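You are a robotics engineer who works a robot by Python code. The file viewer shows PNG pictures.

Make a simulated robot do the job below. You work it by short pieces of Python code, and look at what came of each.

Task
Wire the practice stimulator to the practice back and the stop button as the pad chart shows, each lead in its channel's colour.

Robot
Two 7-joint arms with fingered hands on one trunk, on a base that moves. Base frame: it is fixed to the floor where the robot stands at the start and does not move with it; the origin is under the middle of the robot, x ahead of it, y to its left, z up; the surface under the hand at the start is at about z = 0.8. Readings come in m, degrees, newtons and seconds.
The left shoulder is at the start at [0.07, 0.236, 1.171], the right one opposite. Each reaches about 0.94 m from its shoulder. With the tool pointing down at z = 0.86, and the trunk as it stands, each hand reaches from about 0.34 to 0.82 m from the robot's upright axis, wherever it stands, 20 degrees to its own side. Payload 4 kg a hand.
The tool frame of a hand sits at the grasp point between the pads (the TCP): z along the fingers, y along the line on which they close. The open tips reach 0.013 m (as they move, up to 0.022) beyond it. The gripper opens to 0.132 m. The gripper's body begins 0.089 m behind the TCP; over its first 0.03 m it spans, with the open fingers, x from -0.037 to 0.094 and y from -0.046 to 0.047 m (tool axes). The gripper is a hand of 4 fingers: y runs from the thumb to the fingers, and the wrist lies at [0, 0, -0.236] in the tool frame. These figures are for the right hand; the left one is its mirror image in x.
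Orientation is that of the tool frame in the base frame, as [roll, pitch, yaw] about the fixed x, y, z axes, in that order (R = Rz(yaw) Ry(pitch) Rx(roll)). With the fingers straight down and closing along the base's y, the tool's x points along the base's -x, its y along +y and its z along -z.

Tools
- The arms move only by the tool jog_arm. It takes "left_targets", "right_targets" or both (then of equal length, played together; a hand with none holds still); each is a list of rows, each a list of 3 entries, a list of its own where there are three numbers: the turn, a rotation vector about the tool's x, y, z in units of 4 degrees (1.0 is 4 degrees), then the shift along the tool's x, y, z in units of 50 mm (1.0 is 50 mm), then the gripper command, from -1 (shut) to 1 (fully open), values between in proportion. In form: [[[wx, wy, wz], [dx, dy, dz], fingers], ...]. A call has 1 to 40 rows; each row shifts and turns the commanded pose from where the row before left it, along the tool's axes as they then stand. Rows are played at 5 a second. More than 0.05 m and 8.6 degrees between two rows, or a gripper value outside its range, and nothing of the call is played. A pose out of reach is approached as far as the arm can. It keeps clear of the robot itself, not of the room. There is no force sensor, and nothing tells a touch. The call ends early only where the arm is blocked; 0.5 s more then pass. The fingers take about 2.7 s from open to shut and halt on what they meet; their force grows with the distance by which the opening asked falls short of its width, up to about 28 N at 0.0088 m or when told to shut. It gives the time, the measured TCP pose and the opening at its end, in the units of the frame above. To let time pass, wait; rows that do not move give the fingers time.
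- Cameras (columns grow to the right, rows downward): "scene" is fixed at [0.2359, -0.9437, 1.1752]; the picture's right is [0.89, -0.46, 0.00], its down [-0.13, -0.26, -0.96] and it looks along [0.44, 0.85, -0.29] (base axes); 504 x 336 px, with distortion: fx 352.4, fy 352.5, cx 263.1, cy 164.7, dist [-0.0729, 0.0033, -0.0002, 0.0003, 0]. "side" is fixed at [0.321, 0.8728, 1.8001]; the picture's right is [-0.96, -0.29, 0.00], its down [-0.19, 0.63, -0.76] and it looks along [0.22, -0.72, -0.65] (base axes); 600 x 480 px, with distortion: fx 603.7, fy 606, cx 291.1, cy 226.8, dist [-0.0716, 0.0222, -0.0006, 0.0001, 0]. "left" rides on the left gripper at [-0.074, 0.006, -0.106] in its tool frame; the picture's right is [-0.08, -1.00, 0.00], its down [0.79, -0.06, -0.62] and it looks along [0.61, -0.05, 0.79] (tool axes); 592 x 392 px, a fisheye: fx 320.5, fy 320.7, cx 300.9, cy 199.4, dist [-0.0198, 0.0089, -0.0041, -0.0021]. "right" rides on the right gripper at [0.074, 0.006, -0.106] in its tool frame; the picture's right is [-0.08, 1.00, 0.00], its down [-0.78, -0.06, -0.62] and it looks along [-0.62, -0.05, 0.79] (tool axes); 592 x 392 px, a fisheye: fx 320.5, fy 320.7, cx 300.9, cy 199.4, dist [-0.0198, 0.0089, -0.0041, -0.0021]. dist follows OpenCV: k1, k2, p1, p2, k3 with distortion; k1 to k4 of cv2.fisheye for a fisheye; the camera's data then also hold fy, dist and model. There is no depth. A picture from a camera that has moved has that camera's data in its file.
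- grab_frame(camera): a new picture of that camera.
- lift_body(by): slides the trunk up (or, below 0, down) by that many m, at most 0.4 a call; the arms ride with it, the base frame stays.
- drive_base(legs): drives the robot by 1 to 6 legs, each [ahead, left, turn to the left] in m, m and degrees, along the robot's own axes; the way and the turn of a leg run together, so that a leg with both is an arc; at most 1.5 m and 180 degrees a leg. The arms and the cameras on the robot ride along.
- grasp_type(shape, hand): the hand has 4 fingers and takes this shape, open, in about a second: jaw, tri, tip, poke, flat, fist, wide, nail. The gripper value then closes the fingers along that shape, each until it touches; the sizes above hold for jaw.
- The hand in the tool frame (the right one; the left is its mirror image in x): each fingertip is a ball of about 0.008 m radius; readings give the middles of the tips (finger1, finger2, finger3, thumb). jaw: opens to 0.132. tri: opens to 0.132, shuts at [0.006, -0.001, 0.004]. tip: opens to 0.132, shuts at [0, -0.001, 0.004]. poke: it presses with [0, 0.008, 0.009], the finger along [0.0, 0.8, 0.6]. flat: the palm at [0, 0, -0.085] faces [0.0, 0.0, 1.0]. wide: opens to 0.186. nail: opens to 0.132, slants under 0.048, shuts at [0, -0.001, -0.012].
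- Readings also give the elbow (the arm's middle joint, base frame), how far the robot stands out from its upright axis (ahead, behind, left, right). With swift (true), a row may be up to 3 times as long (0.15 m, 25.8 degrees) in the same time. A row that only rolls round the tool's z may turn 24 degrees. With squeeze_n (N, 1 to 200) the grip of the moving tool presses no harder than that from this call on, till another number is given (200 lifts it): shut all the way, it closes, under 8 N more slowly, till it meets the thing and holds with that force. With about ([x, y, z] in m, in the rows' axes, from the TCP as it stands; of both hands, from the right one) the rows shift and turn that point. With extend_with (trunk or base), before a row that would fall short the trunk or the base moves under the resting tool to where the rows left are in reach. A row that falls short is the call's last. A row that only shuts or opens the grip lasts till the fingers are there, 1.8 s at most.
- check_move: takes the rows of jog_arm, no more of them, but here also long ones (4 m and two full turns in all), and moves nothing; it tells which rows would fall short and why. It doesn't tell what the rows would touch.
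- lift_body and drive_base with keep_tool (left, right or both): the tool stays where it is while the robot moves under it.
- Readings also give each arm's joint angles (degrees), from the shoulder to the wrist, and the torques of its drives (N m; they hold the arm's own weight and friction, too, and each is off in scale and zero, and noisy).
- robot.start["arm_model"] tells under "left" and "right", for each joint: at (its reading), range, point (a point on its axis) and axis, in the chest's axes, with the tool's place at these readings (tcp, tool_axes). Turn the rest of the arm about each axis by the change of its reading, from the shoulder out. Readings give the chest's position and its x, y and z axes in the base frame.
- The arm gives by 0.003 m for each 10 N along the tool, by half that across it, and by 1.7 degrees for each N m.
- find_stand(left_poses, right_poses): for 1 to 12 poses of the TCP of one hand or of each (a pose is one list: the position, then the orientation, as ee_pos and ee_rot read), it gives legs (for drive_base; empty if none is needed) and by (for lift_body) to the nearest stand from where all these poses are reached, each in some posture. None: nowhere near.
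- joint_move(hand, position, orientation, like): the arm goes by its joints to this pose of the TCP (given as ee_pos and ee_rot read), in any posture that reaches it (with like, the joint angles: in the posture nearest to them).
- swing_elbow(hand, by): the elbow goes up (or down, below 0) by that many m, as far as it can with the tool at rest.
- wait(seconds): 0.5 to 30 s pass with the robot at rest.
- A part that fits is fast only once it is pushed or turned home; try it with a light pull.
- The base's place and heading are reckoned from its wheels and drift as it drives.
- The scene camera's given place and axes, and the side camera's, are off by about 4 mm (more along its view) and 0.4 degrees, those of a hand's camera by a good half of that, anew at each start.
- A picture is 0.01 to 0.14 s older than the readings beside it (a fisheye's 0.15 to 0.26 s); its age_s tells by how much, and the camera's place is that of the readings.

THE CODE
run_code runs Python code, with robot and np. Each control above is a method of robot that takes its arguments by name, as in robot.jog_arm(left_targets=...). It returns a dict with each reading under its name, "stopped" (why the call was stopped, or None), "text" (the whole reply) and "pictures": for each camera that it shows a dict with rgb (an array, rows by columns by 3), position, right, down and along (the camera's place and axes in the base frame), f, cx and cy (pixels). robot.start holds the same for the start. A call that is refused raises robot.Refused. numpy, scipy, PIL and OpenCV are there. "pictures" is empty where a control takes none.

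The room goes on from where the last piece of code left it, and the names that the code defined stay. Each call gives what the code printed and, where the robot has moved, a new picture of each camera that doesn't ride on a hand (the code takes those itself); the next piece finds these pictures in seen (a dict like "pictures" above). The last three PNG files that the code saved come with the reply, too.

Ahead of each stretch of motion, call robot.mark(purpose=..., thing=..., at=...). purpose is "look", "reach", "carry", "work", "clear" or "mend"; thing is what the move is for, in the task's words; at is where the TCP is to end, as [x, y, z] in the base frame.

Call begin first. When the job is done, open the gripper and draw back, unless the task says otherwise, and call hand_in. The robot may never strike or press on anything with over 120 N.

Request:
begin()

```text
The code runs in /workdir/runs/start0.
t: 0.0
left_ee_pos: [0.4059, 0.0613, 1.1322]
left_ee_rot: [179.9, -0.1, 180.0]
left_grip_width: 0.1318
left_shape: jaw
left_fingertips: [[-0.0234, 0.0741, 0.0049], [-0.0003, 0.0747, 0.0048], [0.023, 0.0754, 0.0055], [0.0002, -0.076, 0.0038]]
left_joint angles: [139.6, 21.9, -98.7, 110.5, -83.7, 46.5, -92.3]
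left_joint torques: [15.53, 1.35, 6.83, -5.79, -0.14, 0.23, -0.05]
left_elbow: [0.2895, 0.3356, 1.4209]
right_ee_pos: [0.5006, -0.364, 1.1157]
right_ee_rot: [179.9, 0.0, -180.0]
right_grip_width: 0.1318
right_shape: jaw
right_fingertips: [[0.0227, 0.0741, 0.0063], [-0.0006, 0.0743, 0.005], [-0.0231, 0.0741, 0.0053], [-0.0004, -0.0746, 0.0045]]
right_joint angles: [-19.8, 146.4, 23.9, 98.3, -70.8, 49.5, 39.9]
right_joint torques: [15.23, 6.2, 5.13, -4.72, 0.29, 0.09, -0.15]
right_elbow: [0.1948, -0.4161, 1.4397]
trunk travel left (down, up): [-0.65, 0.29]
robot x, y, heading: [0.0004, 0.0048, -0.0]
stands out: [0.556, 0.288, 0.399, 0.5]
chest position: [0.0028, -0.0014, 1.1705]
chest axes: [[1.0, 0.0, -0.003], [0.0, 1.0, 0.0008], [0.003, -0.0008, 1.0]]
at 0 s; pictures: scene, side
```

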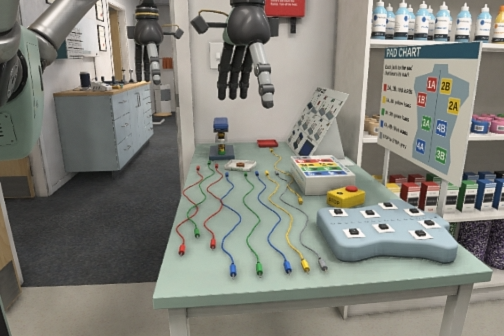

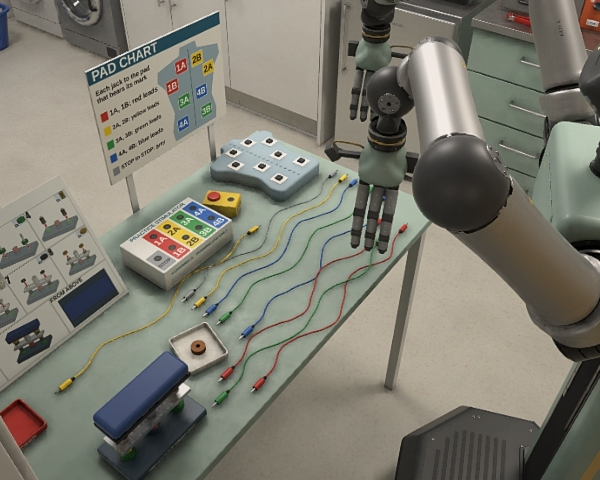

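```python
from PIL import Image
import cv2, json
print(robot.start.keys())
print(robot.start['text'] if 'text' in robot.start else '')
P={}
for c in ['scene','side','left','right']:
    r=robot.grab_frame(camera=c)
    P[c]=r['pictures'][c]
    print(c,{k:v for k,v in P[c].items() if k!='rgb'})
def up(rgb,s,box=None):
    im=Image.fromarray(rgb)
    if box: im=im.crop(box)
    return im.resize((int(im.width*s),int(im.height*s)),Image.LANCZOS)
up(P['left']['rgb'],2).save('l.png');up(P['right']['rgb'],2).save('r.png');up(P['side']['rgb'],2.5).save('s.png')
print(robot.start['arm_model'])
```

```text
dict_keys(['stopped', 'text', 't', 'left_ee_pos', 'left_ee_rot', 'left_grip_width', 'left_shape', 'left_fingertips', 'left_joint angles', 'left_joint torques', 'left_elbow', 'right_ee_pos', 'right_ee_rot', 'right_grip_width', 'right_shape', 'right_fingertips', 'right_joint angles', 'right_joint torques', 'right_elbow', 'trunk travel left (down, up)', 'robot x, y, heading', 'stands out', 'chest position', 'chest axes', 'pictures', 'arm_model'])
t: 0.0
left_ee_pos: [0.4059, 0.0613, 1.1322]
left_ee_rot: [179.9, -0.1, 180.0]
left_grip_width: 0.1318
left_shape: jaw
left_fingertips: [[-0.0234, 0.0741, 0.0049], [-0.0003, 0.0747, 0.0048], [0.023, 0.0754, 0.0055], [0.0002, -0.076, 0.0038]]
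left_joint angles: [139.6, 21.9, -98.7, 110.5, -83.7, 46.5, -92.3]
left_joint torques: [15.53, 1.35, 6.83, -5.79, -0.14, 0.23, -0.05]
left_elbow: [0.2895, 0.3356, 1.4209]
right_ee_pos: [0.5006, -0.364, 1.1157]
right_ee_rot: [179.9, 0.0, -180.0]
right_grip_width: 0.1318
right_shape: jaw
right_fingertips: [[0.0227, 0.0741, 0.0063], [-0.0006, 0.0743, 0.005], [-0.0231, 0.0741, 0.0053], [-0.0004, -0.0746, 0.0045]]
right_joint angles: [-19.8, 146.4, 23.9, 98.3, -70.8, 49.5, 39.9]
right_joint torques: [15.23, 6.2, 5.13, -4.72, 0.29, 0.09, -0.15]
right_elbow: [0.1948, -0.4161, 1.4397]
trunk travel left (down, up): [-0.65, 0.29]
robot x, y, heading: [0.0004, 0.0048, -0.0]
stands out: [0.556, 0.288, 0.399, 0.5]
chest position: [0.0028, -0.0014, 1.1705]
chest axes: [[1.0, 0.0, -0.003], [0.0, 1.0, 0.0008], [0.003, -0.0008, 1.0]]
scene {'position': array([ 0.2359, -0.9437,  1.1752]), 'right': array([ 0.8882, -0.4595,  0.    ]), 'down': array([-0.133 , -0.257 , -0.9572]), 'along': array([ 0.4398,  0.8502, -0.2894]), 'f': 352.4, 'cx': 263.1, 'cy': 164.7, 'fy': 352.5, 'dist': array([-0.0729,  0.0033, -0.0002,  0.0003,  0.    ]), 'model': 'radial', 'age_s': 0.043}
side {'position': array([0.321 , 0.8728, 1.8001]), 'right': array([-0.9568, -0.2908,  0.    ]), 'down': array([-0.1903,  0.6261, -0.7562]), 'along': array([ 0.2199, -0.7235, -0.6543]), 'f': 603.7, 'cx': 291.1, 'cy': 226.8, 'fy': 606.0, 'dist': array([-0.0716,  0.0222, -0.0006,  0.0001,  0.    ]), 'model': 'radial', 'age_s': 0.022}
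left {'position': array([0.4801, 0.0658, 1.2376]), 'right': array([ 0.0785, -0.9969, -0.0014]), 'down': array([-0.7829, -0.0625,  0.619 ]), 'along': array([-0.6171, -0.0476, -0.7854]), 'f': 320.5, 'cx': 300.9, 'cy': 199.4, 'fy': 320.7, 'dist': array([-0.0198,  0.0089, -0.0041, -0.0021]), 'model': 'fisheye', 'age_s': 0.237}
right {'position': array([ 0.4269, -0.3578,  1.2209]), 'right': array([0.0791, 0.9969, 0.001 ]), 'down': array([ 0.7852, -0.0629,  0.6161]), 'along': array([ 0.6143, -0.0479, -0.7877]), 'f': 320.5, 'cx': 300.9, 'cy': 199.4, 'fy': 320.7, 'dist': array([-0.0198,  0.0089, -0.0041, -0.0021]), 'model': 'fisheye', 'age_s': 0.22}
{'left': {'at': [139.62, 21.87, -98.7, 110.48, -83.65, 46.46, -92.33], 'range': [[-66.0, 170.0], [-23.0, 147.0], [-147.0, 147.0], [2.0, 144.0], [-84.0, 84.0], [-115.0, 115.0], [-172.0, 172.0]], 'point': [[0.0665, 0.1632, 0.0003], [0.0665, 0.2365, 0.0003], [0.1289, 0.2754, 0.0741], [0.2857, 0.3373, 0.2521], [0.3412, 0.0609, 0.2539], [0.3983, 0.0632, 0.2001], [0.3985, 0.0632, 0.1451]], 'axis': [[0.0, -1.0, 0.0008], [-0.7637, 0.0005, 0.6456], [-0.5991, -0.3731, -0.7084], [0.7185, 0.1398, -0.6813], [-0.6849, -0.0287, -0.7281], [-0.0411, 0.9992, -0.0007], [-0.0047, 0.0005, 1.0]], 'slides': [False, False, False, False, False, False, False], 'tcp': [0.3994, 0.0631, -0.0362], 'tool_axes': [[-1.0, -0.0004, -0.0047], [-0.0004, 1.0, -0.0005], [0.0047, -0.0005, -1.0]]}, 'right': {'at': [-19.83, 146.44, 23.88, 98.3, -70.81, 49.49, 39.9], 'range': [[-66.0, 170.0], [-23.0, 147.0], [-147.0, 147.0], [2.0, 144.0], [-84.0, 84.0], [-115.0, 115.0], [-172.0, 172.0]], 'point': [[0.0665, -0.1613, 0.0006], [0.0665, -0.2346, 0.0007], [0.0957, -0.2921, 0.0825], [0.1933, -0.4158, 0.2704], [0.4545, -0.3156, 0.2356], [0.493, -0.3614, 0.1849], [0.4933, -0.3615, 0.1299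]], 'axis': [[0.0, -1.0, 0.0008], [-0.9417, 0.0003, 0.3365], [0.2804, -0.5522, 0.7852], [-0.2112, 0.7625, 0.6116], [0.4126, -0.4977, 0.7629], [0.7675, 0.6411, 0.0032], [0.005, -0.001, -1.0]], 'slides': [False, False, False, False, False, False, False], 'tcp': [0.4942, -0.3617, -0.0515], 'tool_axes': [[-1.0, 0.0004, -0.005], [0.0005, 1.0, -0.001], [0.005, -0.001, -1.0]]}}
at 0 s; pictures: l.png, r.png, s.png
```

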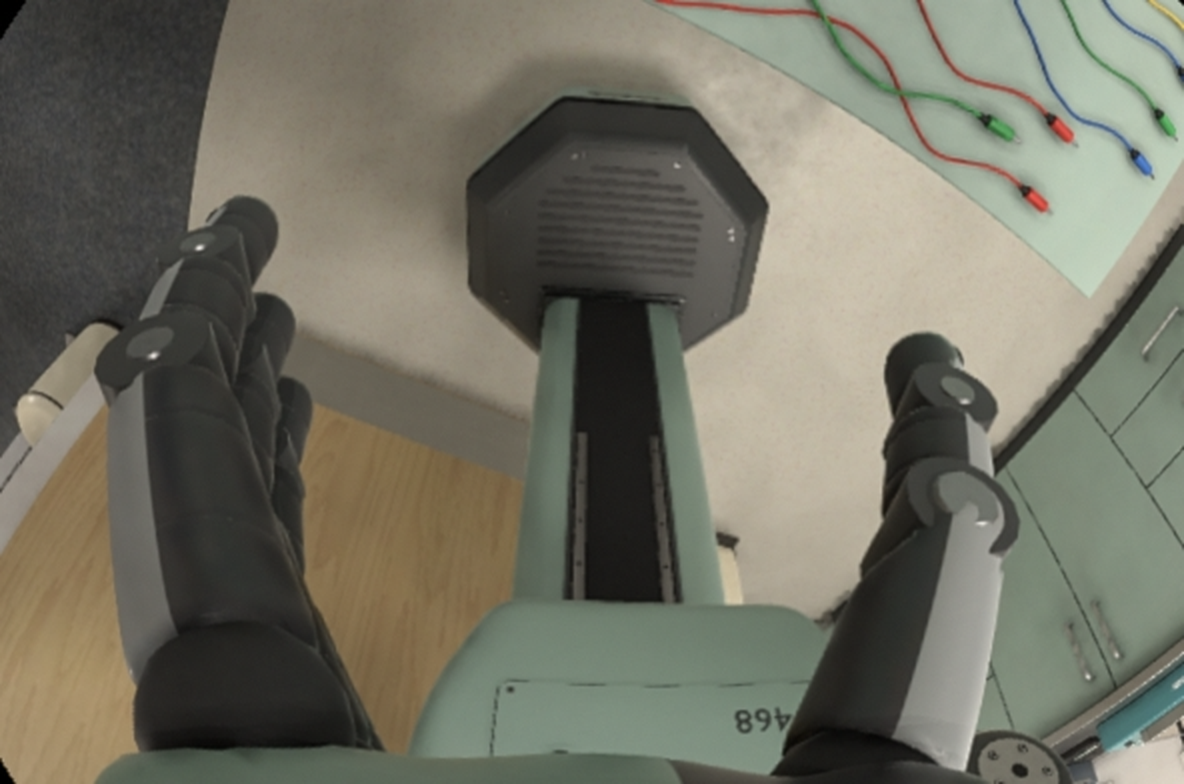

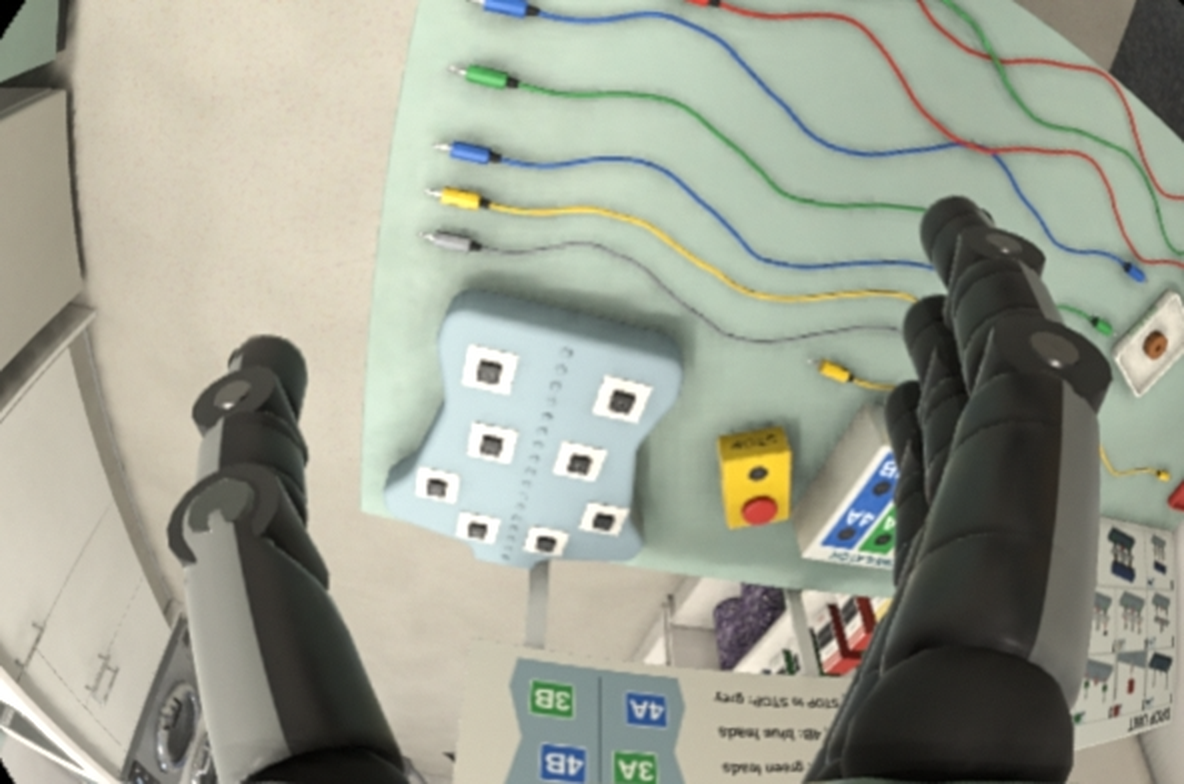

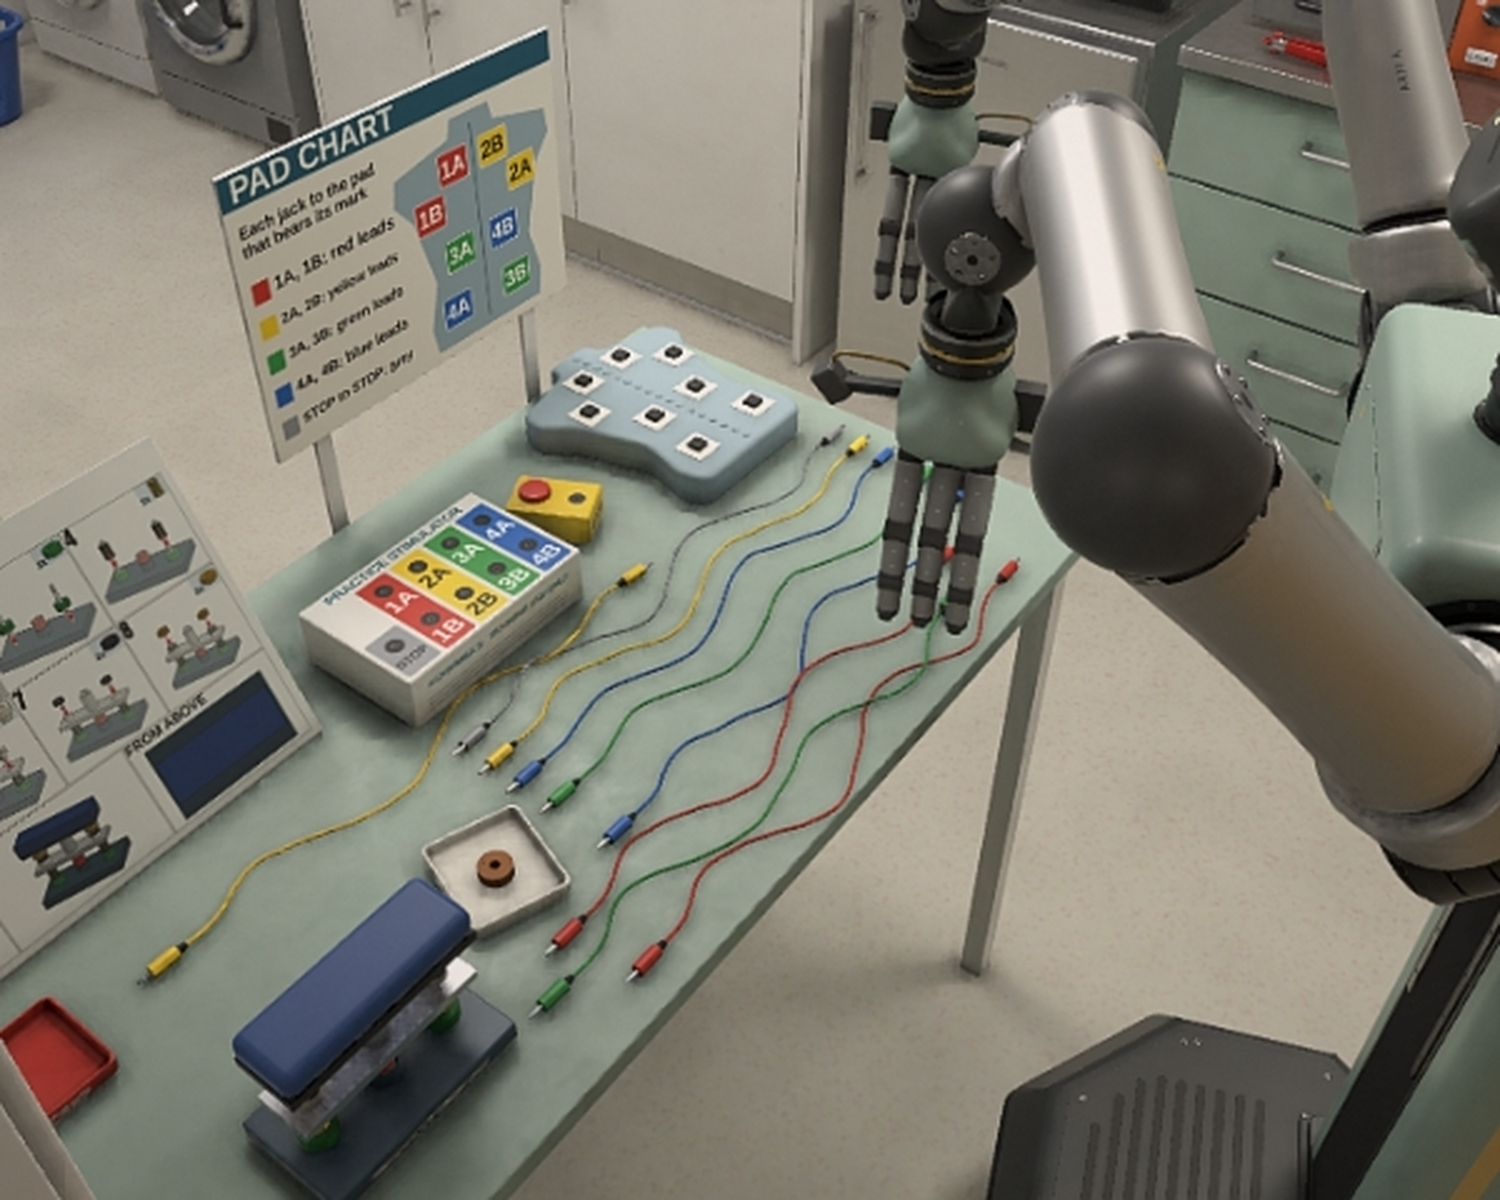

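```python
from scipy.spatial.transform import Rotation as Rot
from scipy.optimize import least_squares
from PIL import ImageDraw
def camR(p): 
    M=np.array([p['right'],p['down'],p['along']],float)
    u,s,vt=np.linalg.svd(M); return u@vt
def proj(p,X):
    X=np.asarray(X,float); sh=X.shape[:-1]; X=X.reshape(-1,3)
    c=(X-np.array(p['position']))@camR(p).T
    d=p['dist']
    if p['model']=='fisheye':
        r=np.hypot(c[:,0],c[:,1])+1e-12; th=np.arctan2(r,c[:,2])
        td=th*(1+d[0]*th**2+d[1]*th**4+d[2]*th**6+d[3]*th**8)
        x=c[:,0]/r*td;y=c[:,1]/r*td
        bad=th>1.45
    else:
        a=c[:,0]/c[:,2];b=c[:,1]/c[:,2];r2=a*a+b*b
        k=1+d[0]*r2+d[1]*r2**2+d[4]*r2**3
        x=a*k+2*d[2]*a*b+d[3]*(r2+2*a*a);y=b*k+d[2]*(r2+2*b*b)+2*d[3]*a*b
        bad=(c[:,2]<=0)|(r2>2)
    uv=np.stack([p['f']*x+p['cx'],p['fy']*y+p['cy']],1)
    uv[bad]=-1e4
    return uv.reshape(sh+(2,))
def ray(p,uv):
    K=np.array([[p['f'],0,p['cx']],[0,p['fy'],p['cy']],[0,0,1]])
    if p['model']=='fisheye':
        x=(uv[0]-p['cx'])/p['f'];y=(uv[1]-p['cy'])/p['fy'];td=np.hypot(x,y)+1e-12;th=td;d=p['dist']
        for i in range(20): th=td/(1+d[0]*th**2+d[1]*th**4+d[2]*th**6+d[3]*th**8)
        v=np.array([x/td*np.sin(th),y/td*np.sin(th),np.cos(th)])
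    else:
        q=cv2.undistortPoints(np.array([[uv]],float),K,np.array(p['dist'],float))[0,0]
        v=np.array([q[0],q[1],1]);v/=np.linalg.norm(v)
    return camR(p).T@v
def onz(p,uv,z):
    d=ray(p,uv);o=np.array(p['position']);return o+d*(z-o[2])/d[2]
def tri(obs):
    A=np.zeros((3,3));b=np.zeros(3)
    for p,uv in obs:
        d=ray(p,uv);M=np.eye(3)-np.outer(d,d);A+=M;b+=M@np.array(p['position'])
    X=np.linalg.solve(A,b)
    return X,[np.round(proj(p,X)-uv,1) for p,uv in obs]
def topview(p,z,x0,x1,y0,y1,res=0.001,grid=0.05):
    # picture: up=+x, left=+y
    xs=np.arange(x1,x0,-res);ys=np.arange(y1,y0,-res)
    X=np.stack(list(np.meshgrid(xs,ys,indexing='ij'))+[np.full((len(xs),len(ys)),z)],-1)
    uv=proj(p,X).astype(np.float32)
    im=Image.fromarray(cv2.remap(p['rgb'],uv[...,0],uv[...,1],cv2.INTER_CUBIC))
    if grid:
        d=ImageDraw.Draw(im,'RGBA')
        for x in np.arange(np.ceil(x0/grid)*grid,x1,grid):
            r=(x1-x)/res;d.line([(0,r),(im.width,r)],fill=(255,255,255,70));d.text((2,r),'%.3f'%x,fill=(255,0,255,255))
        for y in np.arange(np.ceil(y0/grid)*grid,y1,grid):
            c=(y1-y)/res;d.line([(c,0),(c,im.height)],fill=(255,255,255,70));d.text((c+2,2),'%.3f'%y,fill=(255,0,255,255))
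    return im
np.set_printoptions(precision=4,suppress=True,linewidth=150)
P0=P.copy()
topview(P['side'],0.8,0.2,0.95,-0.6,0.5,0.0007).save('a.png')
topview(P['right'],0.8,0.2,0.95,-0.6,0.5,0.0007).save('b.png')
up(P['scene']['rgb'],4,(140,30,504,320)).save('c.png')
```

```text
at 0 s; pictures: a.png, b.png, c.png
```

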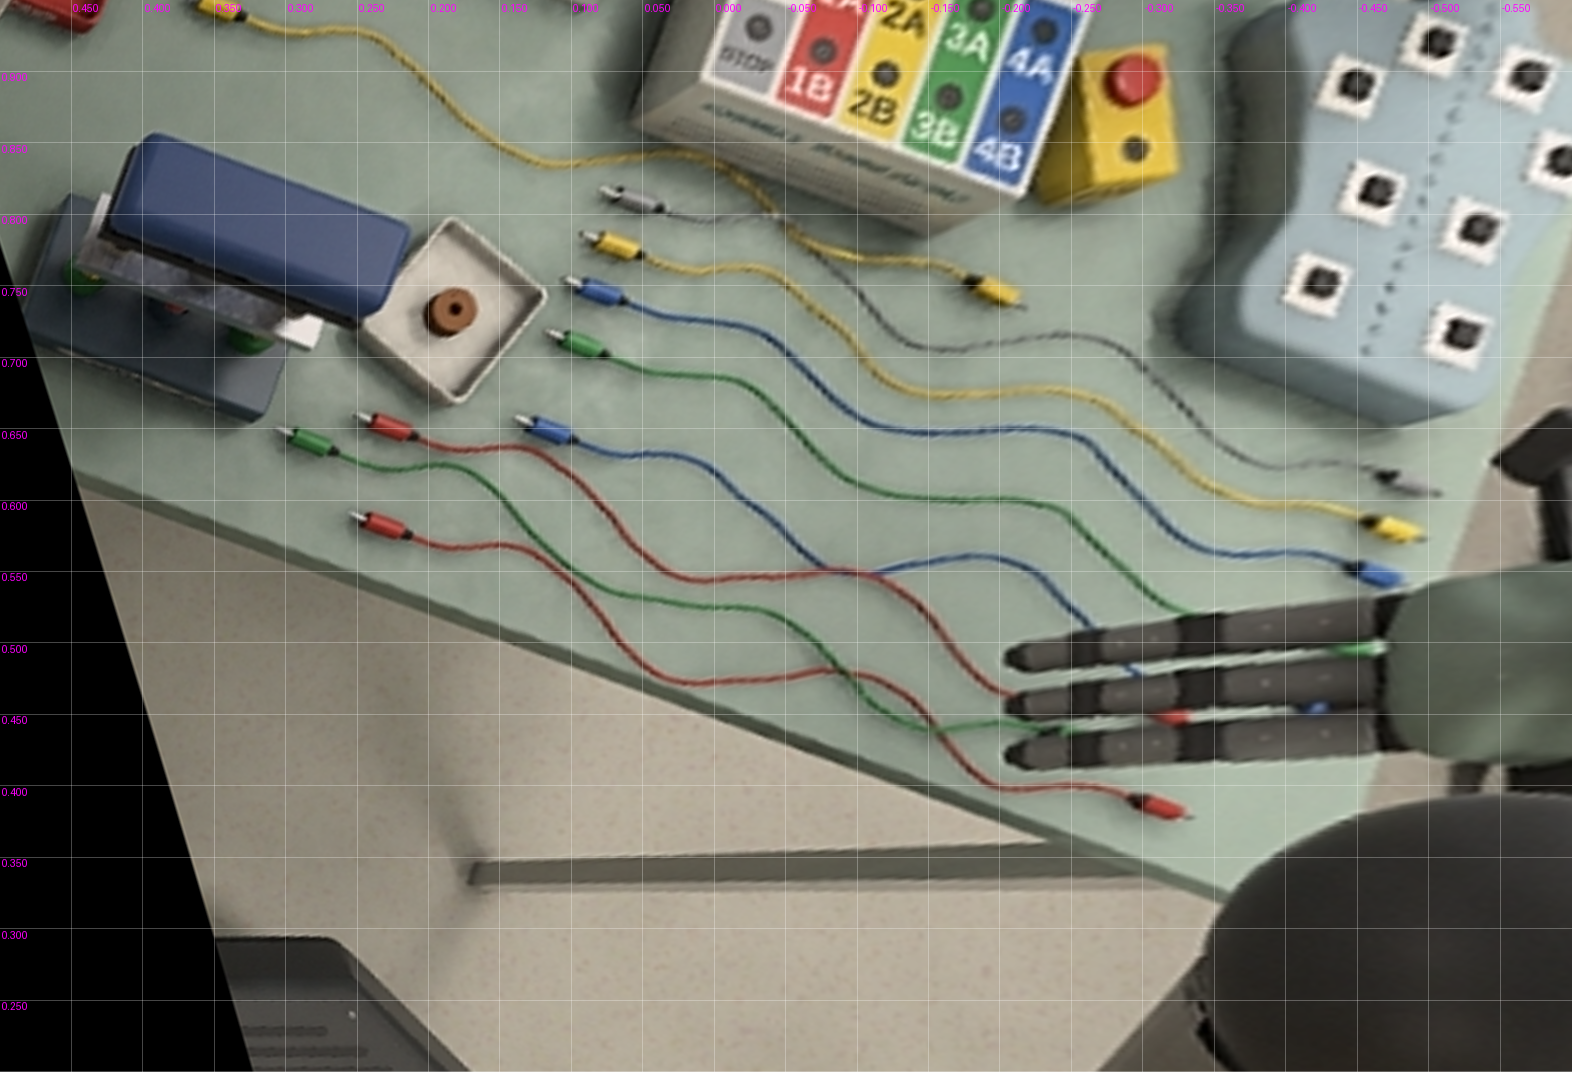

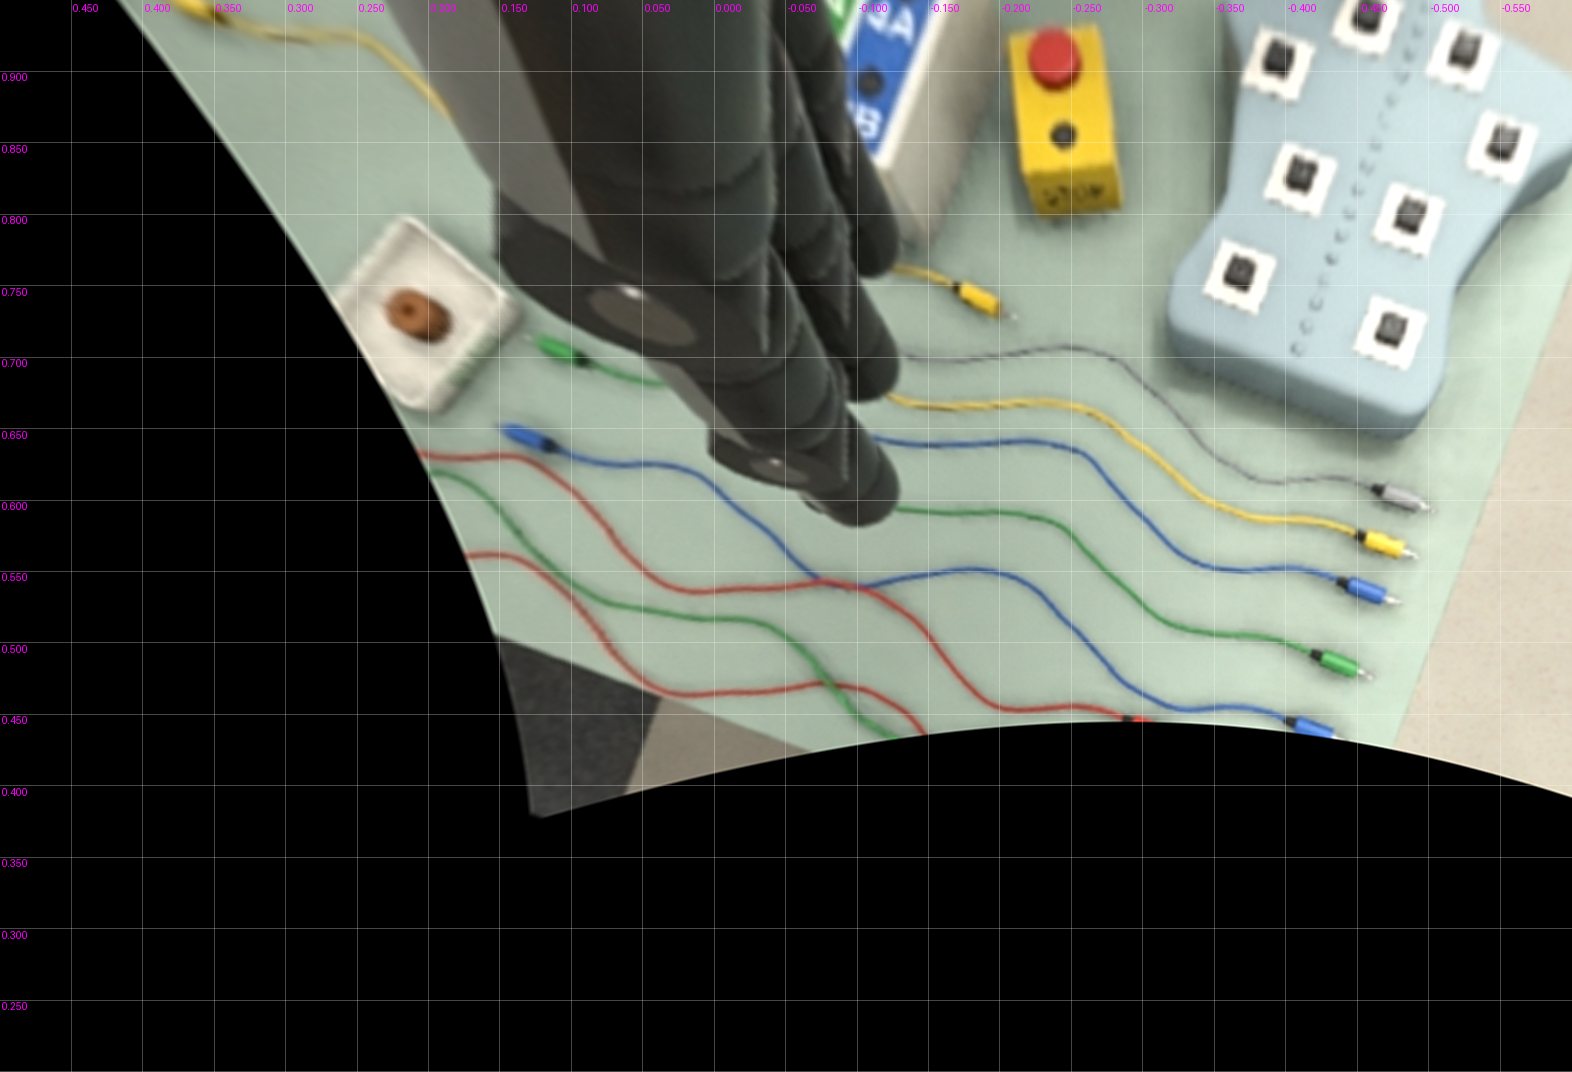

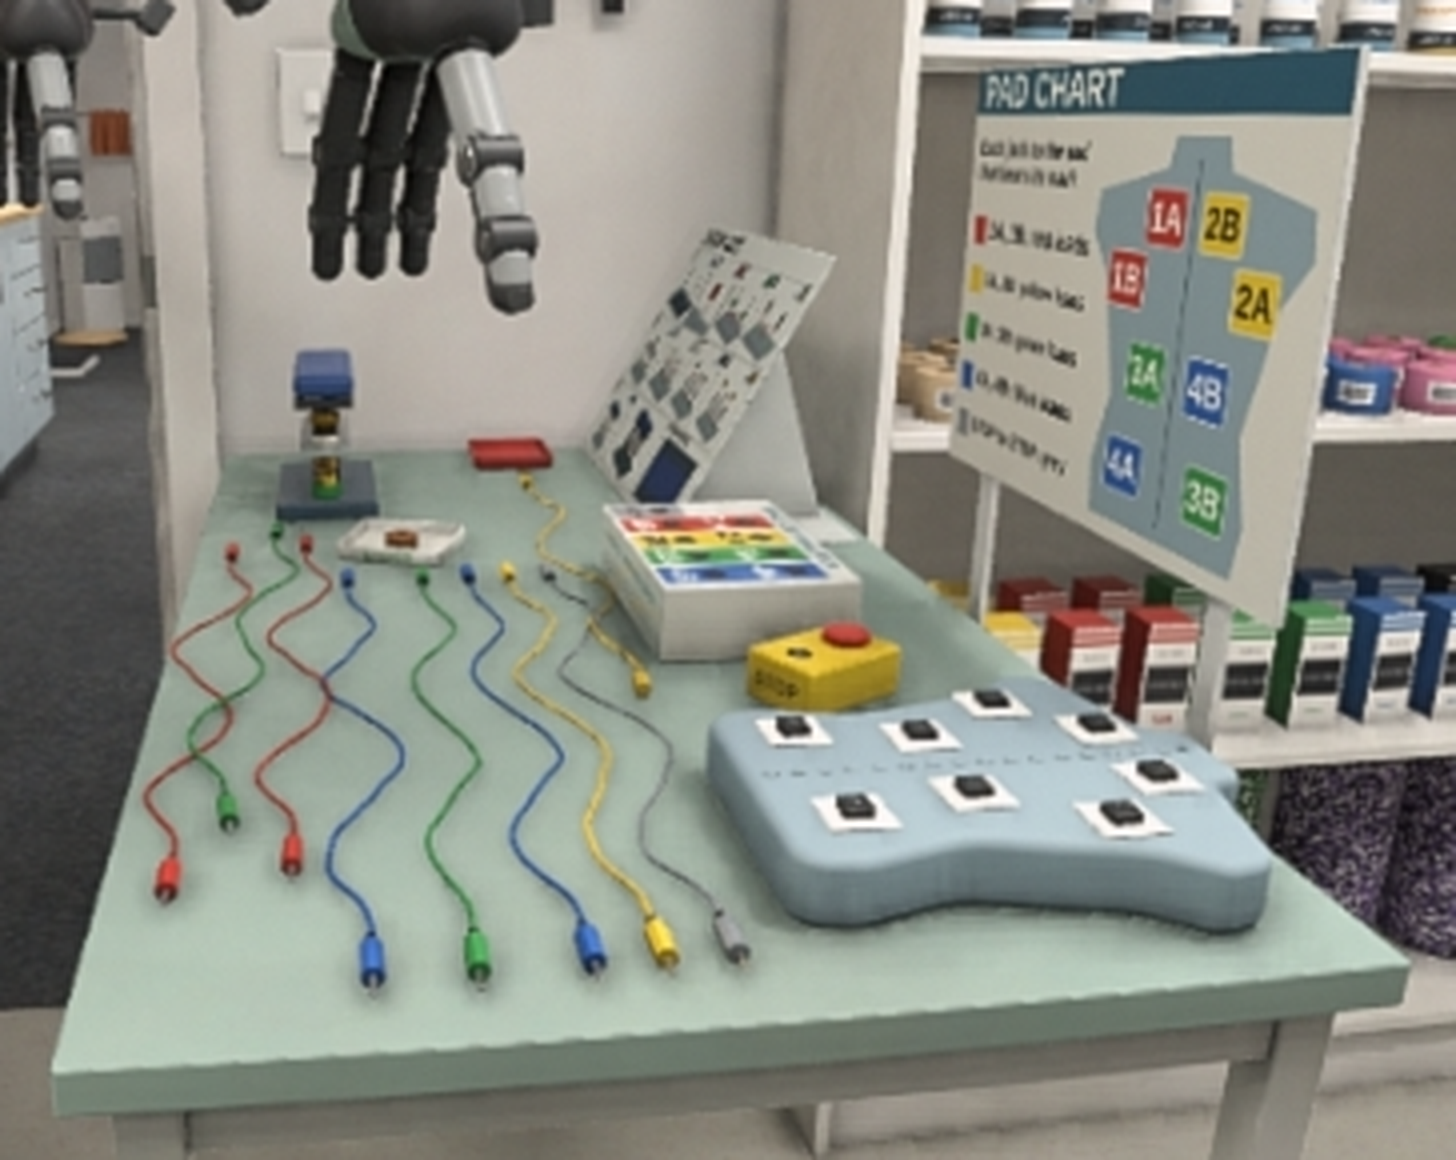

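```python
def sc(u,v): return (P0['scene'],np.array([140+(u+.5)/4-.5,30+(v+.5)/4-.5]))
def sd(u,v): return (P0['side'],np.array([(u+.5)/2.5-.5,(v+.5)/2.5-.5]))
def rt(u,v): return (P0['right'],np.array([(u+.5)/2-.5,(v+.5)/2-.5]))
def lf(u,v): return (P0['left'],np.array([(u+.5)/2-.5,(v+.5)/2-.5]))
O={'p4A':[sc(793,723),sd(698,441),rt(621,404)],'p3A':[sc(917,727),sd(655,413),rt(579,467)],'p1B':[sc(990,695),sd(590,410),rt(604,523)],
'p1A':[sc(1096,719),sd(583,379),rt(546,546)],'p2B':[sc(1157,767),sd(620,353),rt(478,531)],'p2A':[sc(1121,808),sd(673,350),rt(437,489)],
'p4B':[sc(973,783),sd(696,383),rt(491,448)],'p3B':[sc(855,802),sd(753,398),rt(489,374)],'pST':[sc(799,652),sd(577,498),rt(758,473)],
'j4B':[sc(712,573),sd(529,545),rt(883,488)],'j4A':[sc(785,570),sd(482,520),rt(846,534)],
'greyR':[sc(733,937),sd(834,435),rt(452,242)],'y1R':[sc(661,940),sd(858,445),rt(461,198)],'b1R':[sc(590,946),sd(883,457),rt(470,153)],
'g1R':[sc(477,953),rt(487,76),lf(1166,123)],'b2R':[sc(372,958),rt(505,6),lf(1142,163)],'r1R':[sc(292,852),lf(1062,130)],'g2R':[sc(227,807),lf(1000,128)],'r2R':[sc(167,876),sd(1008,571),lf(1036,200)],
'y2R':[sc(641,683),sd(635,574),rt(835,372)],'g1L':[sc(423,577),sd(563,793),rt(1102,325)],'b2L':[sc(348,577),sd(620,828),rt(1134,272)],
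'greyL':[sc(547,573),sd(473,737)],'y1L':[sc(508,572),sd(498,757)],'b1L':[sc(467,573),sd(527,774)],'r1L':[sc(306,545),sd(566,933)],'g2L':[sc(276,532),sd(553,994)],'r2L':[sc(232,551),sd(648,960)],'y2L':[sc(525,481),sd(164,962),rt(1153,472)]}
W={}
for k,o in O.items():
    X,e=tri(o);W[k]=X;print(k,X,e)
for k,uv in dict(j1A=(384,591),j2A=(417,567),j3A=(450,543),jST=(395,646),j1B=(430,619),j2B=(464,593),j3B=(497,569)).items():
    p,q=sd(*uv);W[k]=onz(p,q,(W['j4A'][2]+W['j4B'][2])/2);print(k,W[k])
for n,uv in dict(c1=(1089,296),e1=(660,3),e2=(1180,180)).items():
    p,q=lf(*uv);print(n,onz(p,q,0.8))
for uv in [(500,1195),(1060,570)]:
    p,q=sd(*uv);print(onz(p,q,0.77))
print('chart',tri([sc(1365,48),sd(548,30)]),tri([sc(980,70),sd(213,180)]),tri([sc(950,455),sd(278,460)]),tri([sc(1283,628),sd(566,287)]))
print('bed',tri([sc(323,352),sd(440,890)]))
up(P0['side']['rgb'],6,(110,120,340,320)).save('a.png')
up(P0['right']['rgb'],6,(190,0,450,290)).save('b.png')
```

```text
p4A [ 0.7288 -0.3675  0.8444] [array([ 0.9, -0.7]), array([1.2, 1.3]), array([-0.1,  1.4])]
p3A [ 0.7903 -0.4045  0.844 ] [array([ 1.4, -0.8]), array([1.1, 1.1]), array([0.5, 0.4])]
p1B [ 0.8619 -0.39    0.8437] [array([ 1. , -0.7]), array([0.7, 0.9]), array([0.2, 0.3])]
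p1A [ 0.8912 -0.4456  0.8434] [array([ 1.3, -0.6]), array([0.9, 0.8]), array([0.8, 0.2])]
p2B [ 0.868  -0.5063  0.8437] [array([ 1.4, -0.6]), array([1.1, 1.1]), array([0.7, 0.9])]
p2A [ 0.8106 -0.5302  0.8441] [array([ 1.7, -0.5]), array([1.4, 1. ]), array([1.1, 1.1])]
p4B [ 0.7647 -0.4729  0.8443] [array([ 1.5, -0.7]), array([1.2, 1. ]), array([0.7, 0.8])]
p3B [ 0.6937 -0.4613  0.8451] [array([ 1.2, -0.5]), array([1.5, 1.3]), array([0.4, 2. ])]
pST [ 0.8252 -0.2536  0.8313] [array([ 0.3, -0.7]), array([0.7, 1.3]), array([-0.7,  1. ])]
j4B [ 0.8312 -0.1426  0.8557] [array([ 0.1, -1.1]), array([0.4, 1.4]), array([-1.4,  0.2])]
j4A [ 0.888  -0.1638  0.8563] [array([ 1.7, -1.3]), array([1.3, 1.6]), array([ 0.4, -0.6])]
greyR [ 0.6047 -0.4798  0.8027] [array([ 0.4, -0.1]), array([1.2, 0.7]), array([0.3, 2.2])]
y1R [ 0.5726 -0.467   0.8039] [array([ 0.6, -0.3]), array([1.8, 0.9]), array([0.3, 3. ])]
b1R [ 0.541  -0.455   0.8032] [array([ 0.7, -0.2]), array([1.9, 0.8]), array([0.6, 3.1])]
g1R [ 0.4877 -0.4358  0.8023] [array([-1. ,  0.7]), array([0.6, 2. ]), array([0.3, 0.7])]
b2R [ 0.4421 -0.4183  0.8031] [array([-1.1,  0.7]), array([0.7, 1.8]), array([0.5, 0.4])]
r1R [ 0.4435 -0.307   0.8031] [array([-0.7,  0.2]), array([ 0.5, -0.7])]
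g2R [ 0.4278 -0.2432  0.8037] [array([-0.7,  0.1]), array([ 0.4, -0.8])]
r2R [ 0.3801 -0.3022  0.8047] [array([ 0.4, -0.7]), array([1.6, 1. ]), array([ 1.3, -1.5])]
y2R [ 0.7405 -0.1889  0.8028] [array([-0. , -1.1]), array([0.4, 1.3]), array([-1.7,  0.6])]
g1L [0.704  0.098  0.8022] [array([-0.7, -1.2]), array([0.7, 1.5]), array([-2.4,  1.2])]
b2L [0.6442 0.1198 0.8037] [array([-0.8, -0.9]), array([0.6, 1. ]), array([-1.9,  1.2])]
greyL [0.8071 0.0569 0.7994] [array([ 0.6, -0.4]), array([0.8, 0.8])]
y1L [0.7766 0.0722 0.7999] [array([ 0.4, -0.3]), array([0.6, 0.6])]
b1L [0.7436 0.0839 0.8008] [array([ 0.5, -0.3]), array([0.7, 0.7])]
r1L [0.6505 0.2281 0.7994] [array([ 0.4, -0.2]), array([0.7, 0.6])]
g2L [0.6401 0.283  0.7985] [array([ 0.3, -0.2]), array([0.6, 0.4])]
r2L [0.5808 0.2335 0.8013] [array([ 0.1, -0. ]), array([0.1, 0.1])]
y2L [0.9443 0.3471 0.7954] [array([0.6, 0.3]), array([1.3, 0.8]), array([0.8, 0.8])]
j1A [ 0.9393 -0.0446  0.856 ]
j2A [ 0.9245 -0.0852  0.856 ]
j3A [ 0.9092 -0.1272  0.856 ]
jST [0.8958 0.02   0.856 ]
j1B [ 0.8808 -0.0221  0.856 ]
j2B [ 0.8656 -0.0642  0.856 ]
j3B [ 0.8496 -0.1049  0.856 ]
c1 [ 0.299 -0.416  0.8  ]
e1 [0.4639 0.0277 0.8   ]
e2 [ 0.4433 -0.4853  0.8   ]
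[0.6251 0.432  0.77  ]
[ 0.3348 -0.3634  0.77  ]
chart (array([ 0.9352, -0.5161,  1.2149]), [array([ 0.4, -0.8]), array([0. , 0.6])]) (array([ 1.0811, -0.1218,  1.2156]), [array([ 0.6, -1. ]), array([0.4, 1.6])]) (array([ 1.0831, -0.1253,  0.9148]), [array([ 1.1, -1.2]), array([1. , 1.9])]) (array([ 0.9378, -0.5186,  0.9147]), [array([ 0.3, -0.4]), array([0.1, 0.4])])
bed (array([0.7012, 0.3188, 0.9566]), [array([-1. ,  0.6]), array([-1.9, -1.8])])
at 0 s; pictures: a.png, b.png
```

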